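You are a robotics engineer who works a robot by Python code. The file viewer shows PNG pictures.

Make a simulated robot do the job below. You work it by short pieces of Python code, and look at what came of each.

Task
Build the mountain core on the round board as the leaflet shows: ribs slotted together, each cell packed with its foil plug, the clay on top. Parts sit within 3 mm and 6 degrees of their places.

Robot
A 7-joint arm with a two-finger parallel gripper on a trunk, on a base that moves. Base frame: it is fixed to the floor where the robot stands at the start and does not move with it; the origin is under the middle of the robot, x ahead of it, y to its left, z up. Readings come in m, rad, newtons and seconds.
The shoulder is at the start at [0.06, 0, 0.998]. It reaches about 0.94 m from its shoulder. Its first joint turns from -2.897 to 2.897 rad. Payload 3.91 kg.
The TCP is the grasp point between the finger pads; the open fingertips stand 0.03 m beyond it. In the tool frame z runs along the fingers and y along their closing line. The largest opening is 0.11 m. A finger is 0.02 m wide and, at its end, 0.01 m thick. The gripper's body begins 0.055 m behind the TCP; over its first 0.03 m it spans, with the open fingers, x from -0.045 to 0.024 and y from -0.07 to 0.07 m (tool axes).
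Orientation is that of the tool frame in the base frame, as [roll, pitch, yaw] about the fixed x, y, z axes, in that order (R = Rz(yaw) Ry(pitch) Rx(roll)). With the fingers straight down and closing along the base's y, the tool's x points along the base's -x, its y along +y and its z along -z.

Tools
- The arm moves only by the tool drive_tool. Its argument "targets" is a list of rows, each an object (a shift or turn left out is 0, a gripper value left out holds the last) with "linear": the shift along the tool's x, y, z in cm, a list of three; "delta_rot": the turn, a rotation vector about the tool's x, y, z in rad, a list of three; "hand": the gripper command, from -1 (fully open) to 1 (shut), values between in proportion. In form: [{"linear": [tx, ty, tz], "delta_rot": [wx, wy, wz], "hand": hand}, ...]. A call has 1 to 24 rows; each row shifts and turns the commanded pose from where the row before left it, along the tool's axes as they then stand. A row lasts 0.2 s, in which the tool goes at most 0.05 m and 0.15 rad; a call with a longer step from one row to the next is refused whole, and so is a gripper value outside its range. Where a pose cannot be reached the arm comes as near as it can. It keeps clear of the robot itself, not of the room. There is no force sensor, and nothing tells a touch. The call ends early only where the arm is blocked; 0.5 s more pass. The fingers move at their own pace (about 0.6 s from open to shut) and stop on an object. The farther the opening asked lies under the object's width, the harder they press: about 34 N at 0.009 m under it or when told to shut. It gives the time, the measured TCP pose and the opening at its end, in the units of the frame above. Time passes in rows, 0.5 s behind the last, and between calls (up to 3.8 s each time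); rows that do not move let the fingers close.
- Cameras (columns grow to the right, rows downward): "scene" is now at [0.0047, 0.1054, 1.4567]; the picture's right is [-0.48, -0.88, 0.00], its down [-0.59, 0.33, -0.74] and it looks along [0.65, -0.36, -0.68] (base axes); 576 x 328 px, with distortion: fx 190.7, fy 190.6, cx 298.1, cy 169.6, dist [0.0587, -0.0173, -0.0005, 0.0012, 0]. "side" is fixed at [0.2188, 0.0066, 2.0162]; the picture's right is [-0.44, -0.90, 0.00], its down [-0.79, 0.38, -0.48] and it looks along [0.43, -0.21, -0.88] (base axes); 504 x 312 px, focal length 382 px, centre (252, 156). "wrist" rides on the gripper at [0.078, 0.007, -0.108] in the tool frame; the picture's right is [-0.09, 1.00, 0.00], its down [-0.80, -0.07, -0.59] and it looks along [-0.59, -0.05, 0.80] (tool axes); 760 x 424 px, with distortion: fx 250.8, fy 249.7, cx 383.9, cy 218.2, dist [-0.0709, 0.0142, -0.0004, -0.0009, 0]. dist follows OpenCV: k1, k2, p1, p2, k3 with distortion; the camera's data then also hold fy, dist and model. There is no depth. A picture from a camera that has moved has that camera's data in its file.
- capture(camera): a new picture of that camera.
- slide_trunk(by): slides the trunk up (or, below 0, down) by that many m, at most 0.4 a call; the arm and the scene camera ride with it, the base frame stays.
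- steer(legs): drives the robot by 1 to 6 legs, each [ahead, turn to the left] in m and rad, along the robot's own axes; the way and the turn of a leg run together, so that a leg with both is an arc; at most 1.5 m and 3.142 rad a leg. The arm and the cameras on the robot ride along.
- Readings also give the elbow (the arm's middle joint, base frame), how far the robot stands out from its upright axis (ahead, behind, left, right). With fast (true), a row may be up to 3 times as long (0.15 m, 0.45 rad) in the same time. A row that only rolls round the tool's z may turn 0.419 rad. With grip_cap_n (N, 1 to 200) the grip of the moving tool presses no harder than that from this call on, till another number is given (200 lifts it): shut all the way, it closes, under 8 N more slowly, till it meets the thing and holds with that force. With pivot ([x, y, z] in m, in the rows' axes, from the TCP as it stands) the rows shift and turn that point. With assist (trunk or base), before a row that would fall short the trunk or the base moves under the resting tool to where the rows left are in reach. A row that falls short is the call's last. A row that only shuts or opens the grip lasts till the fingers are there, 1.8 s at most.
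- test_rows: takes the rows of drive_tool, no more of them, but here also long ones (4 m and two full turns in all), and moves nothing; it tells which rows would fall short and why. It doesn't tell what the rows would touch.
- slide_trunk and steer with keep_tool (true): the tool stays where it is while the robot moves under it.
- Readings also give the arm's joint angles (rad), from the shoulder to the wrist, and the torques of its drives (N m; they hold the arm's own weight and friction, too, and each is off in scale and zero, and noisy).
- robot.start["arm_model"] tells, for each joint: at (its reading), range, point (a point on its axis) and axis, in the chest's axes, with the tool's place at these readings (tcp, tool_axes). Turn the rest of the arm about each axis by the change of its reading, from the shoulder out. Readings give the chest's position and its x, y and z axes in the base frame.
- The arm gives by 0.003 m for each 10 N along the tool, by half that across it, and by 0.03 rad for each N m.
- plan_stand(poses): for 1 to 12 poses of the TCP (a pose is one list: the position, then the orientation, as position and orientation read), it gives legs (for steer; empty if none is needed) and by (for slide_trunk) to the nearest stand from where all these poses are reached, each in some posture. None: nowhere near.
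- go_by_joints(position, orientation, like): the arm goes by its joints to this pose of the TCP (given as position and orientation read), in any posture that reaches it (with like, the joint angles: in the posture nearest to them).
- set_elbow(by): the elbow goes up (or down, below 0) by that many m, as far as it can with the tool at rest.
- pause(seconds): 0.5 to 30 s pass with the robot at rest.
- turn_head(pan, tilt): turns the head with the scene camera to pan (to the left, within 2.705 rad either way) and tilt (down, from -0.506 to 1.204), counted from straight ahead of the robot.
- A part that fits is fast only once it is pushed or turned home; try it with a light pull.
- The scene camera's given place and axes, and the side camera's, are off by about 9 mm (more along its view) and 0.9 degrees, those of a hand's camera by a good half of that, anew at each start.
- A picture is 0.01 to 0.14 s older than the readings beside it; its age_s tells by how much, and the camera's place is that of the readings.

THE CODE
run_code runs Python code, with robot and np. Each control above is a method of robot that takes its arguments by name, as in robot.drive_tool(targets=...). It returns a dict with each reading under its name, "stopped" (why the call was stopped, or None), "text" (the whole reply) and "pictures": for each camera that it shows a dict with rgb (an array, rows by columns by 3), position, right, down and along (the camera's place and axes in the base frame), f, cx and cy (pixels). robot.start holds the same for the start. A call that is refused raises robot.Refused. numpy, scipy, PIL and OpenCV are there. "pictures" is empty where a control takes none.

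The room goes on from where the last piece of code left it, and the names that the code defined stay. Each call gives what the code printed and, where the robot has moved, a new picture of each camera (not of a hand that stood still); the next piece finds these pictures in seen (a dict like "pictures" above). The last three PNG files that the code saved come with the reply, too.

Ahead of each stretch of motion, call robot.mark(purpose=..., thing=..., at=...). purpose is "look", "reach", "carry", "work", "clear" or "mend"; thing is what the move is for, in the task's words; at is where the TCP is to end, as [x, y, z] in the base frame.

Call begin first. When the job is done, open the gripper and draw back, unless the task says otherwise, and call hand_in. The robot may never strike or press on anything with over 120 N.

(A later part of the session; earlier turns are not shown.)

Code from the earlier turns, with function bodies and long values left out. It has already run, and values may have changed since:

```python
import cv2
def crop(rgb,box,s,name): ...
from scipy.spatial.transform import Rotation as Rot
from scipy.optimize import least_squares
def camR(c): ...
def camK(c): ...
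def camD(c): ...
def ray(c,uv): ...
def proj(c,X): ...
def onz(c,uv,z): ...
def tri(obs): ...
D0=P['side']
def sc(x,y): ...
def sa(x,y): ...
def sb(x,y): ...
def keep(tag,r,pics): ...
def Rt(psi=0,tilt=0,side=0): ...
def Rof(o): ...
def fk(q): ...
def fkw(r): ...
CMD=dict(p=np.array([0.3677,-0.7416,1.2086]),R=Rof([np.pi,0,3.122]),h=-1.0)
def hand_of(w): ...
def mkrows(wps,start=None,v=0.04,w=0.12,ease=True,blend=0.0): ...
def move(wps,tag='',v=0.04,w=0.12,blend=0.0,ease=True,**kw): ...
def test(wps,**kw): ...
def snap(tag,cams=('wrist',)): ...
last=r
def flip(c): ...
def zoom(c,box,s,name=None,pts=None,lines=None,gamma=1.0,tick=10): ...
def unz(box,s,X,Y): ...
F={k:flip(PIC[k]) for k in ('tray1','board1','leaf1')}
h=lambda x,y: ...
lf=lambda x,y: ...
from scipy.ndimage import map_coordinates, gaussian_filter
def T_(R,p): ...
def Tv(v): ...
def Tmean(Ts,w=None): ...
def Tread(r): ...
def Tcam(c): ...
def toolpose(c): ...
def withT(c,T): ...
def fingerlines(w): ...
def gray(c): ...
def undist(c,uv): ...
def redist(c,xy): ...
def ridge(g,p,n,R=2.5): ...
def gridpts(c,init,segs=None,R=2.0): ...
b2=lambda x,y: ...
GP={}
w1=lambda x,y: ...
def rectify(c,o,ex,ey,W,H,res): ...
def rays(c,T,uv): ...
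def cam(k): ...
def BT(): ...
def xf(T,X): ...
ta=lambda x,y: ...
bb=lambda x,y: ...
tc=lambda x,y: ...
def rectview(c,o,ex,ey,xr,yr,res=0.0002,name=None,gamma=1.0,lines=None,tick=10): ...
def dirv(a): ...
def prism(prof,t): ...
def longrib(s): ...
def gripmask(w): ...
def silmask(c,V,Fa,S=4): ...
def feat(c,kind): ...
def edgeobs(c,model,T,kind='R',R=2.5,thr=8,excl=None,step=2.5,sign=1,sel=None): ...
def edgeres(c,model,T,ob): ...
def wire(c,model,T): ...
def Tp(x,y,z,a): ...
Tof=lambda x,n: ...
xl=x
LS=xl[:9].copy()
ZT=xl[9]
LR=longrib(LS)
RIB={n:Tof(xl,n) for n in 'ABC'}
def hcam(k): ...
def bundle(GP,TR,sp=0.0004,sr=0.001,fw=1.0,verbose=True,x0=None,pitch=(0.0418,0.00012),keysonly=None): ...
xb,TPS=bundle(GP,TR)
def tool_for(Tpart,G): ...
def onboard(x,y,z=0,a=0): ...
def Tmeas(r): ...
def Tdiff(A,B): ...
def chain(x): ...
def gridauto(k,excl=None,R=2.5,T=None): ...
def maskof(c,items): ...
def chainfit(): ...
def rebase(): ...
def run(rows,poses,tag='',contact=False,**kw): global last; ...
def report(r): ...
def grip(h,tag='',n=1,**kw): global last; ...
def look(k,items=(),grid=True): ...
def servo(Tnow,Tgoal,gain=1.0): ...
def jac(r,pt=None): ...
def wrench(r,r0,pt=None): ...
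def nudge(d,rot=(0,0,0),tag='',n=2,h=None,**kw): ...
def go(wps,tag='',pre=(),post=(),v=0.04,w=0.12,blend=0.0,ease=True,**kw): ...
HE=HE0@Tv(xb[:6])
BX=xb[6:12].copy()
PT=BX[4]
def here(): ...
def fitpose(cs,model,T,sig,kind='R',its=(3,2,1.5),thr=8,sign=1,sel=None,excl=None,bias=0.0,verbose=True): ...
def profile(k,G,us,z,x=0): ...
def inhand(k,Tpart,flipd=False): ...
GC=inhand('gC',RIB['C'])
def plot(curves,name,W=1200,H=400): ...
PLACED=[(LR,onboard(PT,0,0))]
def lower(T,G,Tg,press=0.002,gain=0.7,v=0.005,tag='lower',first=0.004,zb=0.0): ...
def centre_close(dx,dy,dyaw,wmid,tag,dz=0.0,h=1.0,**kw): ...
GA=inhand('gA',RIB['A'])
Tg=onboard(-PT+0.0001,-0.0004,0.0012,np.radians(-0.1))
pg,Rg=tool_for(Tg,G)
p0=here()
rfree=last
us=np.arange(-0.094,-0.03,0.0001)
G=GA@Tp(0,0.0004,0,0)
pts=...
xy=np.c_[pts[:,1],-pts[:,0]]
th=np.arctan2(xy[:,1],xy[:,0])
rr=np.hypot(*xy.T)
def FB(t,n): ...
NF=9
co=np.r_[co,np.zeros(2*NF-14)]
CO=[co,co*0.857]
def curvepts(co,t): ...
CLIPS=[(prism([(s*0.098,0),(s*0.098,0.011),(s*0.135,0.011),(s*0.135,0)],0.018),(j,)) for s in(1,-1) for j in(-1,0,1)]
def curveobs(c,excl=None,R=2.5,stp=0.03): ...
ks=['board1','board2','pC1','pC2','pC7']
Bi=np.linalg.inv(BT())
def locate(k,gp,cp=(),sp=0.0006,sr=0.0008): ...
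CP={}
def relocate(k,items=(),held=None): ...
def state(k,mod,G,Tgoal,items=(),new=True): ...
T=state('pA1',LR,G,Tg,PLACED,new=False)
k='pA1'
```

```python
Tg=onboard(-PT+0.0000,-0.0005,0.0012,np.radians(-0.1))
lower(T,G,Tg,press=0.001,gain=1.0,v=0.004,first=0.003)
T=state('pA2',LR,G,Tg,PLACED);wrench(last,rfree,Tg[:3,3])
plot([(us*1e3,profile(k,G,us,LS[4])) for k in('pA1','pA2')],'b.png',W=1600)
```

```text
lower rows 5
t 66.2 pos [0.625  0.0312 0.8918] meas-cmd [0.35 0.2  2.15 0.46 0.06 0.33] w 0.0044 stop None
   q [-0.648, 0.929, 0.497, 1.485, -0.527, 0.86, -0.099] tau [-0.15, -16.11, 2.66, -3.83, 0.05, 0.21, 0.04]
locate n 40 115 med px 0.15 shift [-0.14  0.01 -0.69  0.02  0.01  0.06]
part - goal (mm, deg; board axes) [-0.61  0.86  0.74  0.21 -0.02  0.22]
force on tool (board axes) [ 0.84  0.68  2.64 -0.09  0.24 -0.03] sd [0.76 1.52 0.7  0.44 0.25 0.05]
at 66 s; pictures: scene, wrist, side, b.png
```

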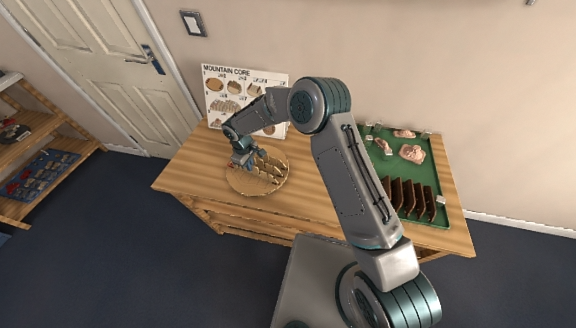

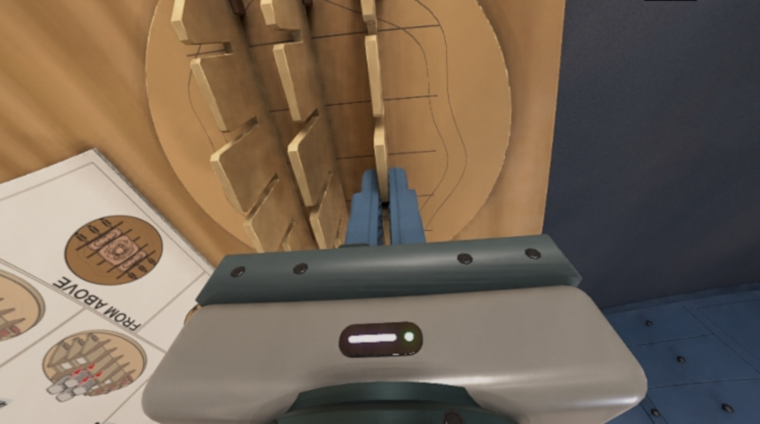

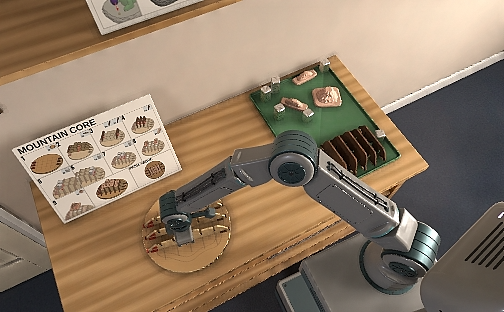

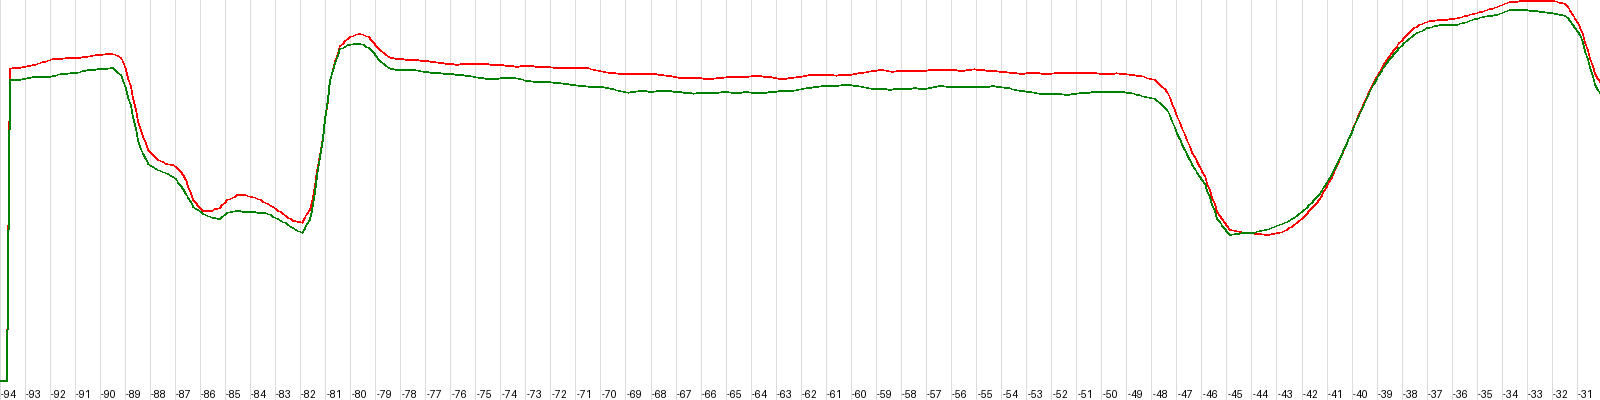

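```python
PLACED.append((LR,onboard(-PT-0.0005,0.0003,0)))
zoom(F['dC'],(60,140,380,424),5,'a.png',gamma=0.6)
zoom(F['hC'],(150,185,380,424),6,'b.png',gamma=0.6)
zoom(F['dB'],(0,130,320,424),5,'c.png',gamma=0.6)
```

```text
at 66 s; pictures: a.png, b.png, c.png
```

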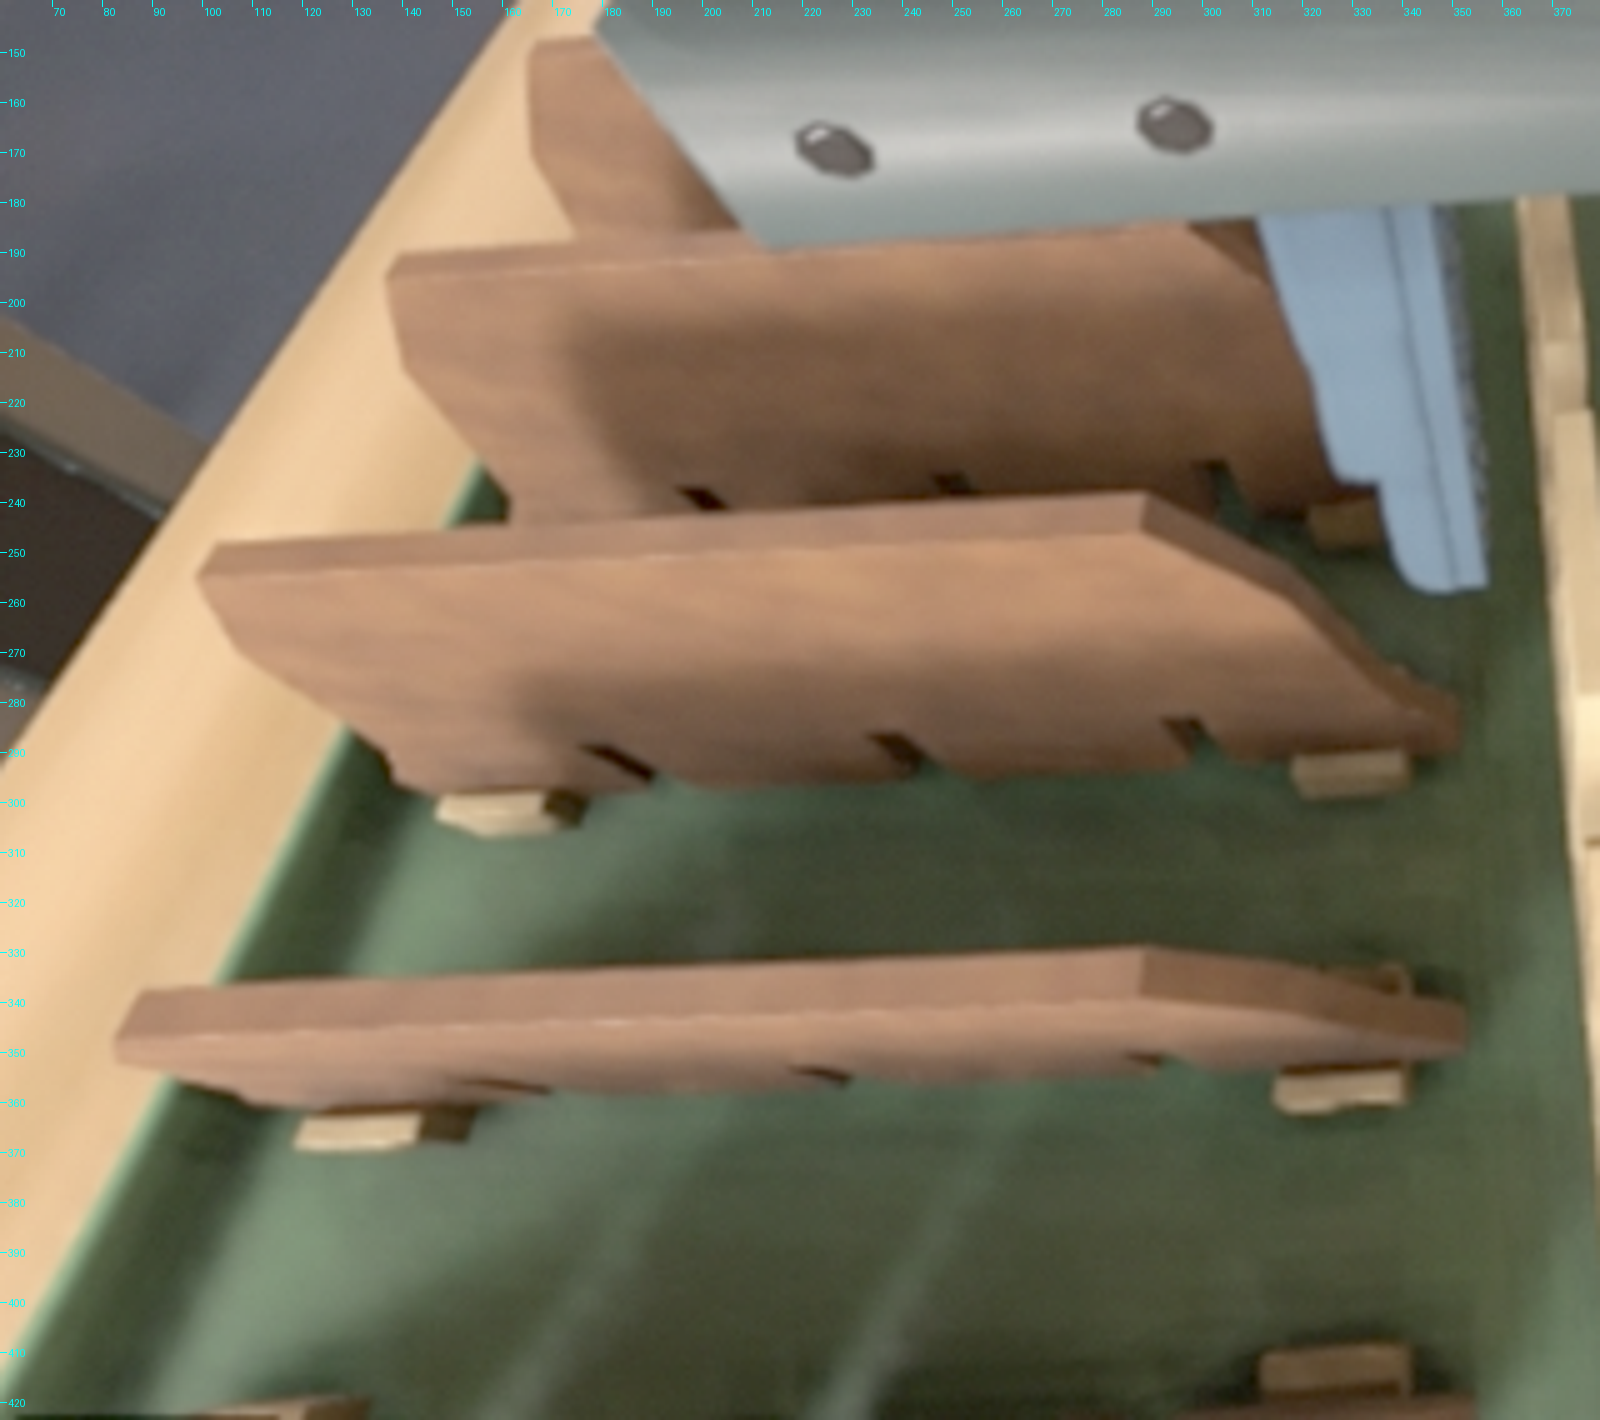

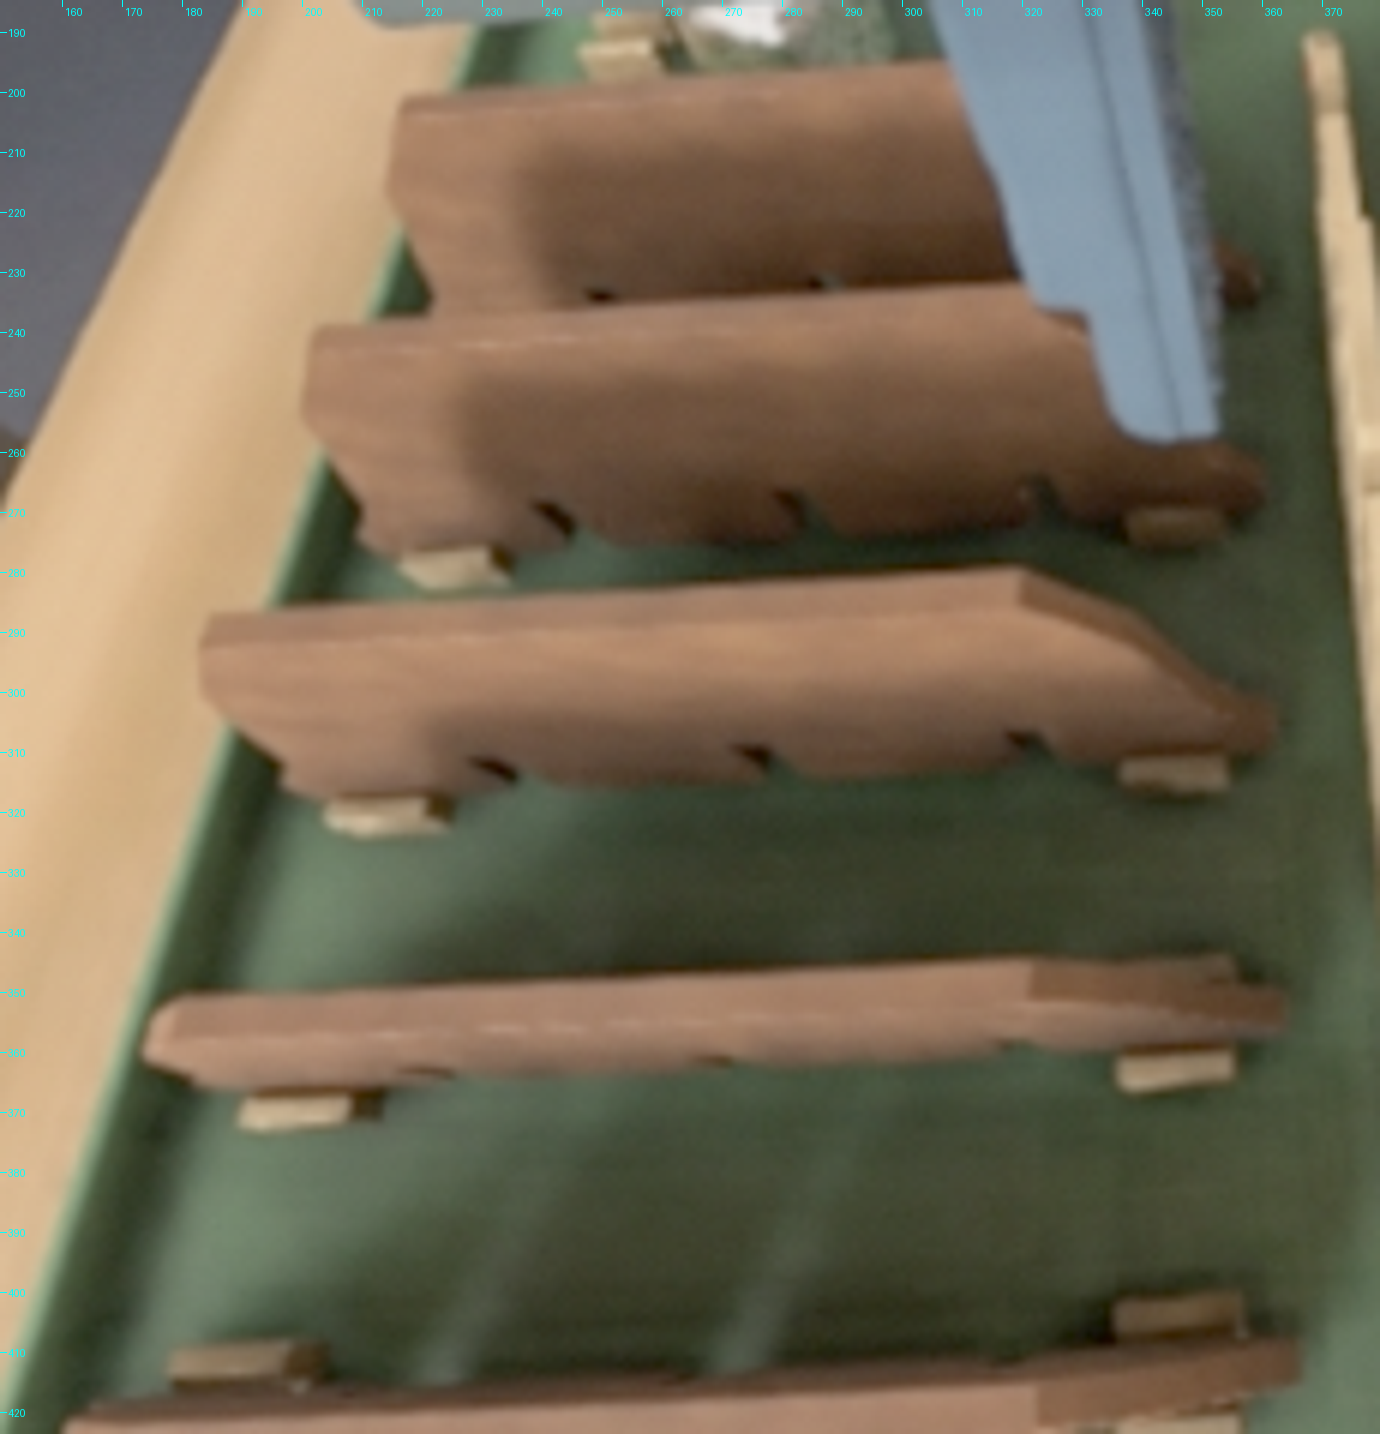

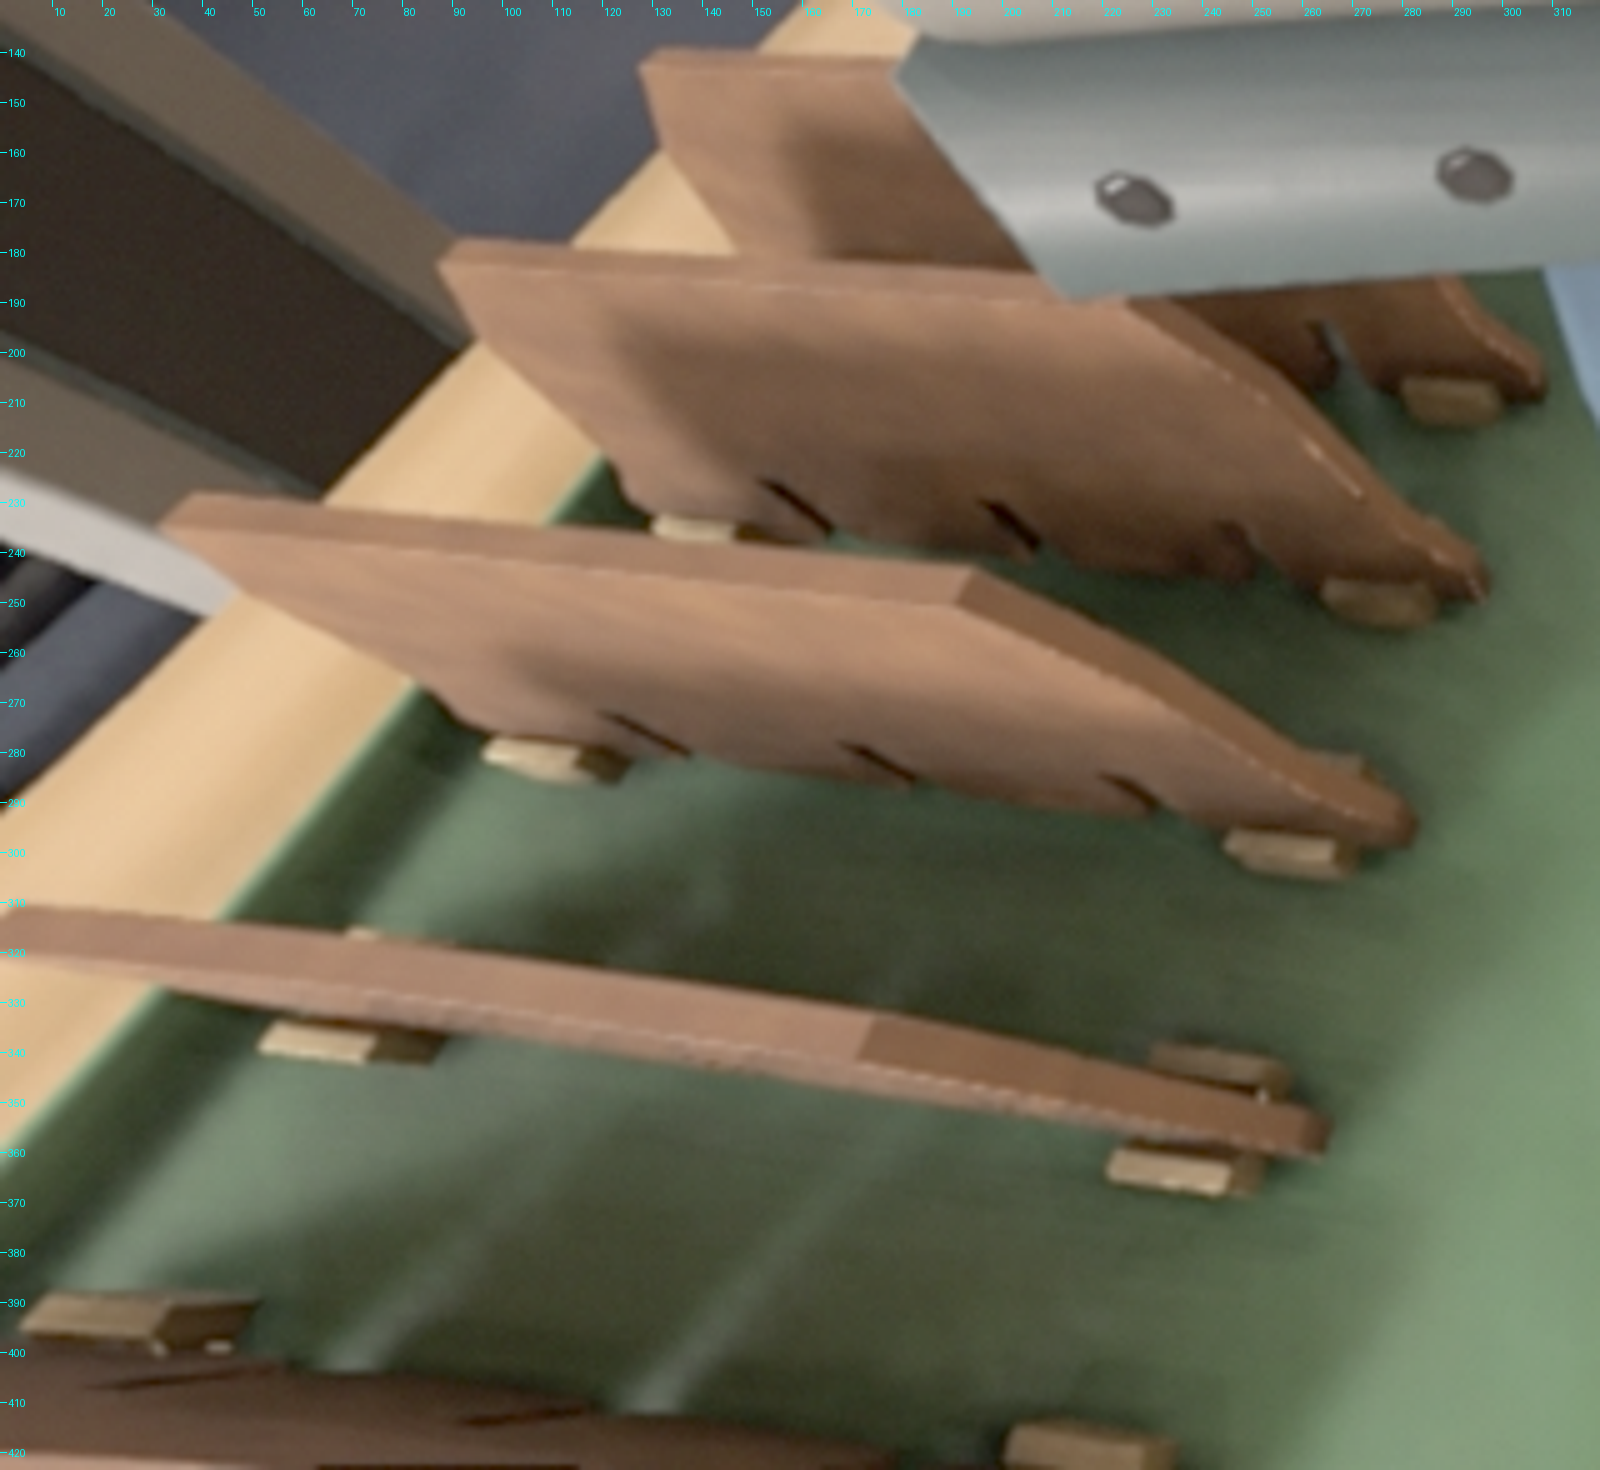

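```python
uh=lambda x,y:(cam('hC'),unz((150,185),6,x,y));ud=lambda x,y:(cam('dC'),unz((60,140),5,x,y));ub=lambda x,y:(cam('dB'),unz((0,130),5,x,y));ut=lambda x,y:(cam('tray1'),tc(x,y))
for n,o in [('X3far',[uh(1022,586),ud(1144,512),ub(964,587)]),('X3near',[uh(207,630),ud(208,560),ub(178,510)]),('X4far',[uh(1032,980),ud(1143,972),ub(866,1037)]),('X4near',[uh(177,1016),ud(128,1012)]),
 ('X2near',[uh(318,338),ud(396,264),ub(449,252)]),('X1near',[uh(402,105),ud(533,48),ub(647,58)]),('X5far',[uh(1038,1405),ut(1083,122)])]:
    print(n,*tri(o))
for p in[(538,762),(708,740),(872,716),(1032,692),(1190,662),(508,135),(645,118),(780,103),(908,88),(1030,73)]: print(onz(cam('tray1'),tc(*p),0.813))
```

```text
X3far [ 0.7198 -0.6154  0.8819] [0.56, 1.27, 0.63]
X3near [ 0.6159 -0.618   0.8814] [0.3, 1.25, 0.89]
X4far [ 0.721  -0.6571  0.8645] [0.25, 0.99, 0.63]
X4near [ 0.6143 -0.6593  0.8605] [0.4, 0.64]
X2near [ 0.6162 -0.5768  0.8824] [0.52, 1.17, 0.8]
X1near [ 0.6144 -0.5351  0.8823] [0.48, 1.12, 0.77]
X5far [ 0.7213 -0.6994  0.851 ] [1.56, 0.62]
[ 0.5846 -0.5343  0.813 ]
[ 0.5855 -0.5773  0.813 ]
[ 0.5865 -0.6194  0.813 ]
[ 0.5873 -0.6612  0.813 ]
[ 0.5889 -0.7038  0.813 ]
[ 0.7444 -0.5299  0.813 ]
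[ 0.7462 -0.5737  0.813 ]
[ 0.7471 -0.6173  0.813 ]
[ 0.748  -0.6594  0.813 ]
[ 0.749  -0.7003  0.813 ]
at 66 s; pictures: none, as the robot has not moved
```

```python
def crossrib(h,s,t=0.0052):
    top,u1,f1,u2,f2,L,ze,sw,zs,ch=s
    z1=ze+(h-ze)*f1;z2=ze+(h-ze)*f2
    pr=[(L,0),(L,ze),(u2,z2),(u1,z1),(top,h),(-top,h),(-u1,z1),(-u2,z2),(-L,ze),(-L,0)]
    for j in(-1,0,1):
        u=j*PT;pr+=[(u-sw/2-ch,0),(u-sw/2,ch),(u-sw/2,zs),(u+sw/2,zs),(u+sw/2,ch),(u+sw/2+ch,0)]
    return prism(pr,t)
XS=np.array([0.052,0.066,0.66,0.074,0.28,0.083,0.008,0.0056,0.022,0.0026])
x=np.r_[XS,0.0755,0.058,0.045,0.0052,np.array([[0.667,y,0.025,0] for y in(-0.5336,-0.5753,-0.6168,-0.6585,-0.7005)]).ravel()];x0=x.copy()
def XM(x,i): return crossrib(x[10+max(0,i-2)],x[:10],x[13])
def XT(x,i):
    a=x[14+4*i:18+4*i];return Tp(a[0],a[1],ZT,a[2]-np.pi/2)@Tv(np.r_[0,0,0,0,a[3],0])
CC={k:cam(k) for k in('tray1','hC','dC','dB')}
for it in range(4):
    OB={}
    for k,c in CC.items():
        ms=[maskof(c,[(XM(x,i),XT(x,i))]) for i in range(5)];dist=[abs(XT(x,i)[1,3]-c['position'][1]) for i in range(5)]
        for i in range(5):
            ex=np.zeros_like(ms[0])
            for j in range(5):
                if j!=i: ex|=ms[j]
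            OB[i,k]=edgeobs(c,XM(x,i),XT(x,i),kind='RG',R=3 if it<2 else 1.8,thr=3,excl=cv2.dilate(ex,np.ones((5,5),np.uint8)),sel=lambda X:not(0.055<abs(X[1])<0.076 and X[2]<0.012))
    sg=np.r_[[.002,.002,.1,.002,.1,.002,.002,.0003,.002,.0005,.002,.002,.002,.0005],[.003,.003,.02,.01]*5]
    f=lambda x:np.concatenate([edgeres(CC[k],XM(x,i),XT(x,i),ob)/0.6 for (i,k),ob in OB.items()]+[(x-x0)/sg])
    s=least_squares(f,x,x_scale=sg,loss='cauchy');x=s.x
print(x[:14],'\n',x[14:].reshape(5,4),[(k,len(v)) for k,v in OB.items()],np.median(abs(s.fun)))
xx=x
for k,box,sc_,nm in(('dC',(60,140,380,424),5,'a.png'),('hC',(150,185,380,424),6,'b.png'),('tray1',(320,270,500,424),7,'c.png')):
    zoom(CC[k],box,sc_,nm,gamma=0.6,lines=sum([wire(CC[k],XM(x,i),XT(x,i)) for i in range(5)],[]))
```

```text
[0.052  0.064  0.7051 0.0714 0.2284 0.0804 0.008  0.0066 0.0229 0.0027 0.0756 0.0542 0.046  0.0055] 
 [[ 0.6651 -0.5328  0.0261  0.0022]
 [ 0.666  -0.5743  0.0256  0.0076]
 [ 0.667  -0.6164  0.0265  0.0042]
 [ 0.6676 -0.6582  0.0278  0.0033]
 [ 0.6689 -0.7007  0.0277  0.0006]] [((0, 'tray1'), 75), ((1, 'tray1'), 122), ((2, 'tray1'), 71), ((3, 'tray1'), 60), ((4, 'tray1'), 58), ((0, 'hC'), 34), ((1, 'hC'), 47), ((2, 'hC'), 118), ((3, 'hC'), 119), ((4, 'hC'), 44), ((0, 'dC'), 0), ((1, 'dC'), 14), ((2, 'dC'), 91), ((3, 'dC'), 172), ((4, 'dC'), 2), ((0, 'dB'), 23), ((1, 'dB'), 72), ((2, 'dB'), 121), ((3, 'dB'), 159), ((4, 'dB'), 18)] 0.48089743240479943
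at 66 s; pictures: a.png, b.png, c.png
```

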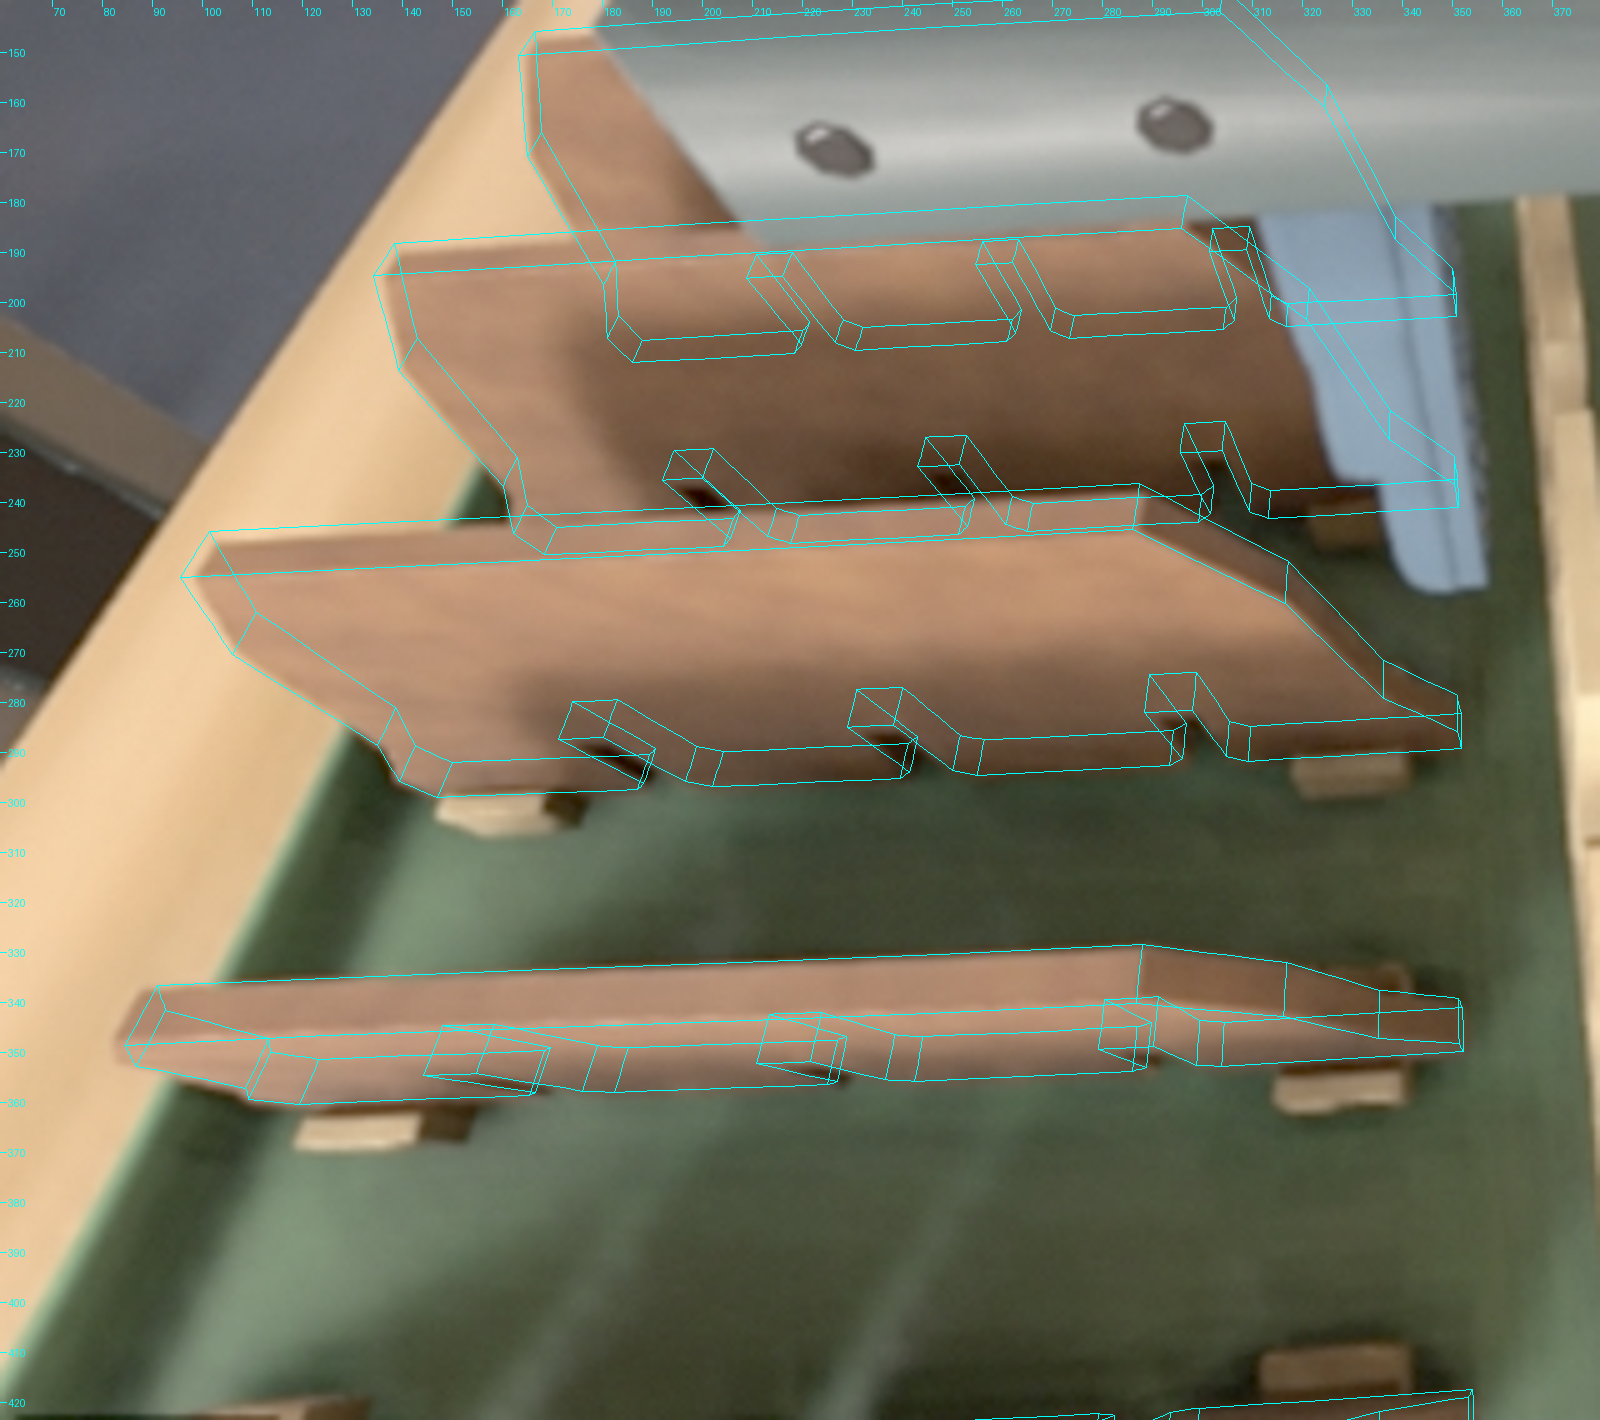

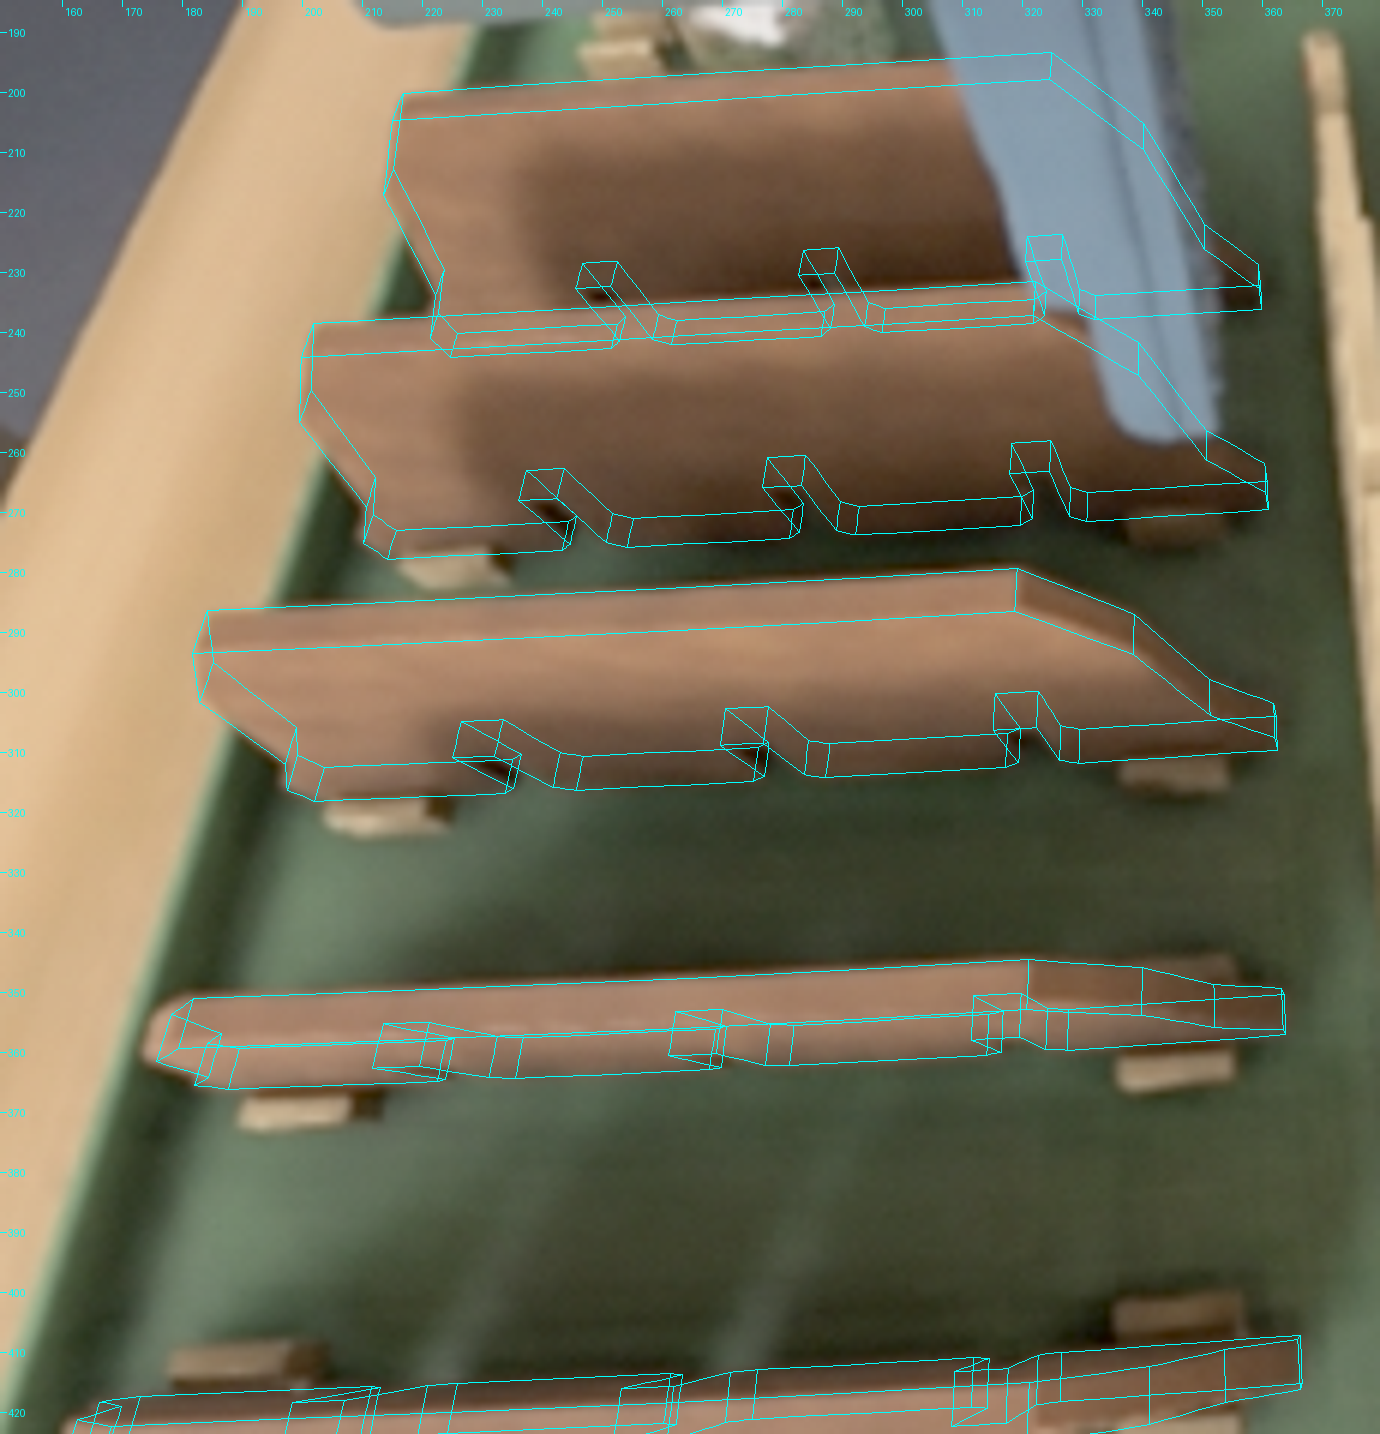

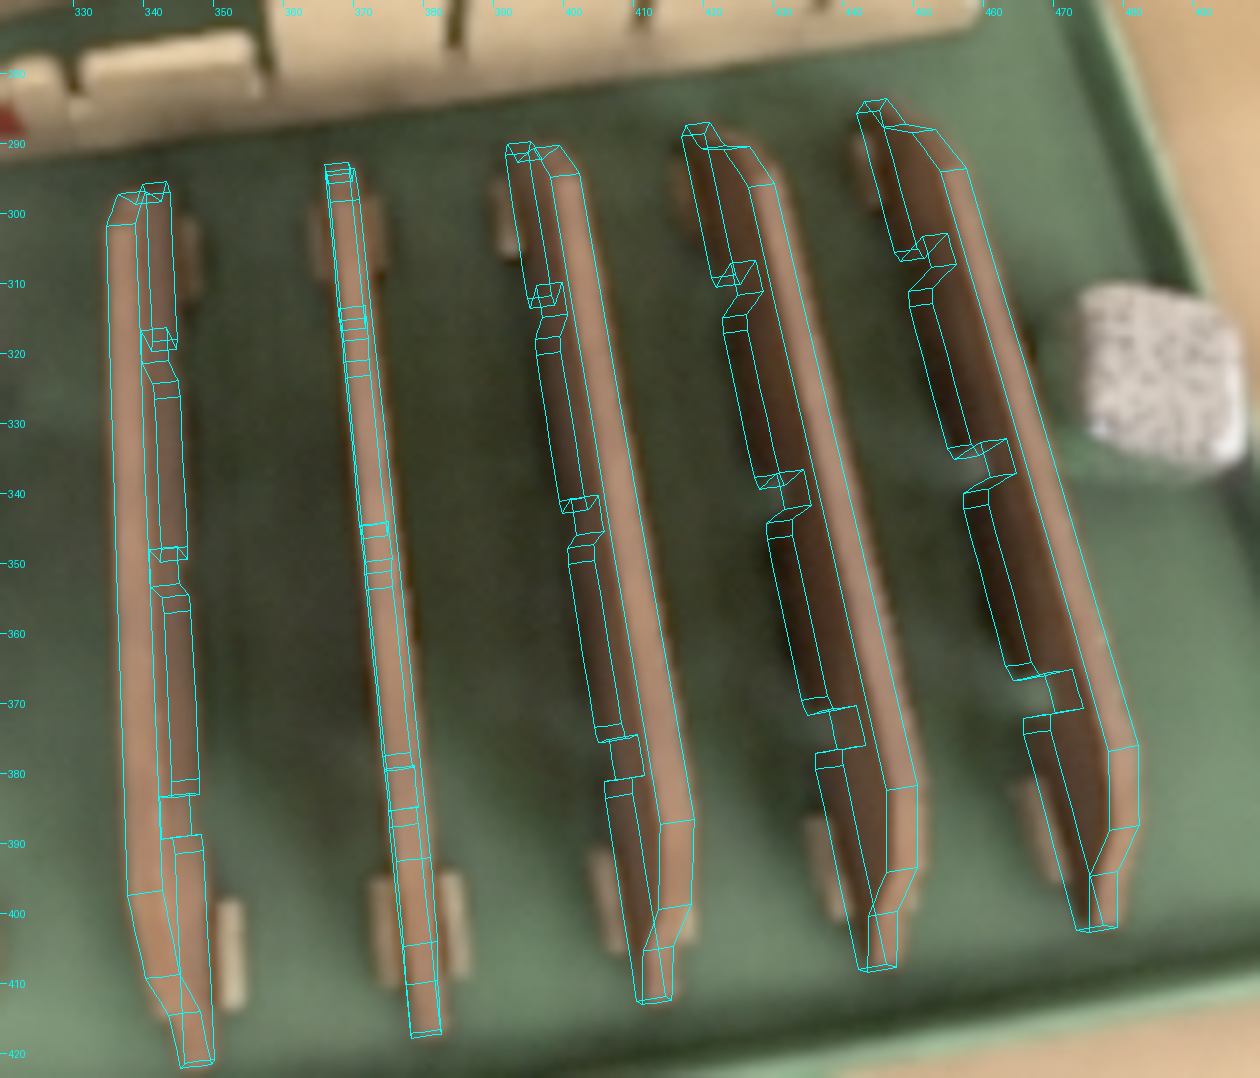

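```python
xx[10:13]=[0.0753,0.0573,0.0446];xx[7]=0.006
XMOD=[XM(xx,i) for i in range(5)];XPOS=[XT(xx,i) for i in range(5)];XH=[xx[10+max(0,i-2)] for i in range(5)]
sg_=lambda x,y:unz((130,175),9,x,y)
pts3=[xf(BT(),[j*PT,i*PT,0]) for j,i in((1,2),(1,-2),(-1,2),(-1,-2),(0,0))];pts2=[sg_(*p) for p in((266,427),(706,310),(303,650),(760,517),(512,473))]
for T_p,X,p in((xl_A:=Tof(xl,'A'),[0,0.1278,0.006],(376,710)),(RIB['B'],[0,0.1278,0.005],(382,586)),(RIB['C'],[0,0.1278,0.005],(422,618)),(XPOS[0],[0,0.052,XH[0]],(563,577)),(XPOS[0],[0,-0.052,XH[0]],(666,720)),(XPOS[4],[0,0.052,XH[4]],(790,494)),(XPOS[4],[0,-0.052,XH[4]],(897,625))):
    pts3.append(xf(T_p,X));pts2.append(sb(*p))
f=lambda x:np.r_[(proj(withT(D0,Tcam(D0)@Tv(x)),pts3)-pts2).ravel()/0.5,x[:3]/0.009,x[3:]/0.012]
s=least_squares(f,np.zeros(6),x_scale=0.01,loss='soft_l1');print(s.x,np.round(s.fun[:-6]*.5,1));TSIDE=Tcam(D0)@Tv(s.x);DS=withT(D0,TSIDE)
zoom(DS,(235,45,415,205),7,'a.png',lines=sum([wire(DS,m,T) for m,T in zip(XMOD,XPOS)],[])+wire(DS,LR,RIB['B'])+wire(DS,LR,RIB['A']))
zoom(F['W1'],(340,170,400,230),14,'b.png',gamma=0.7)
zoom(F['tray1'],(450,290,520,360),14,'c.png',gamma=0.7)
```

```text
[ 0.0029 -0.0046  0.0027 -0.0046  0.0001  0.0002] [-0.5  0.1  0.5 -0.3 -0.2 -0.3  0.3  0.2 -0.1  0.   0.7  2.1 -0.2  0.6  0.2  0.2  0.1 -0.3 -0.1 -0.4 -0.  -0.3 -0.4  0.1]
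at 66 s; pictures: a.png, b.png, c.png
```

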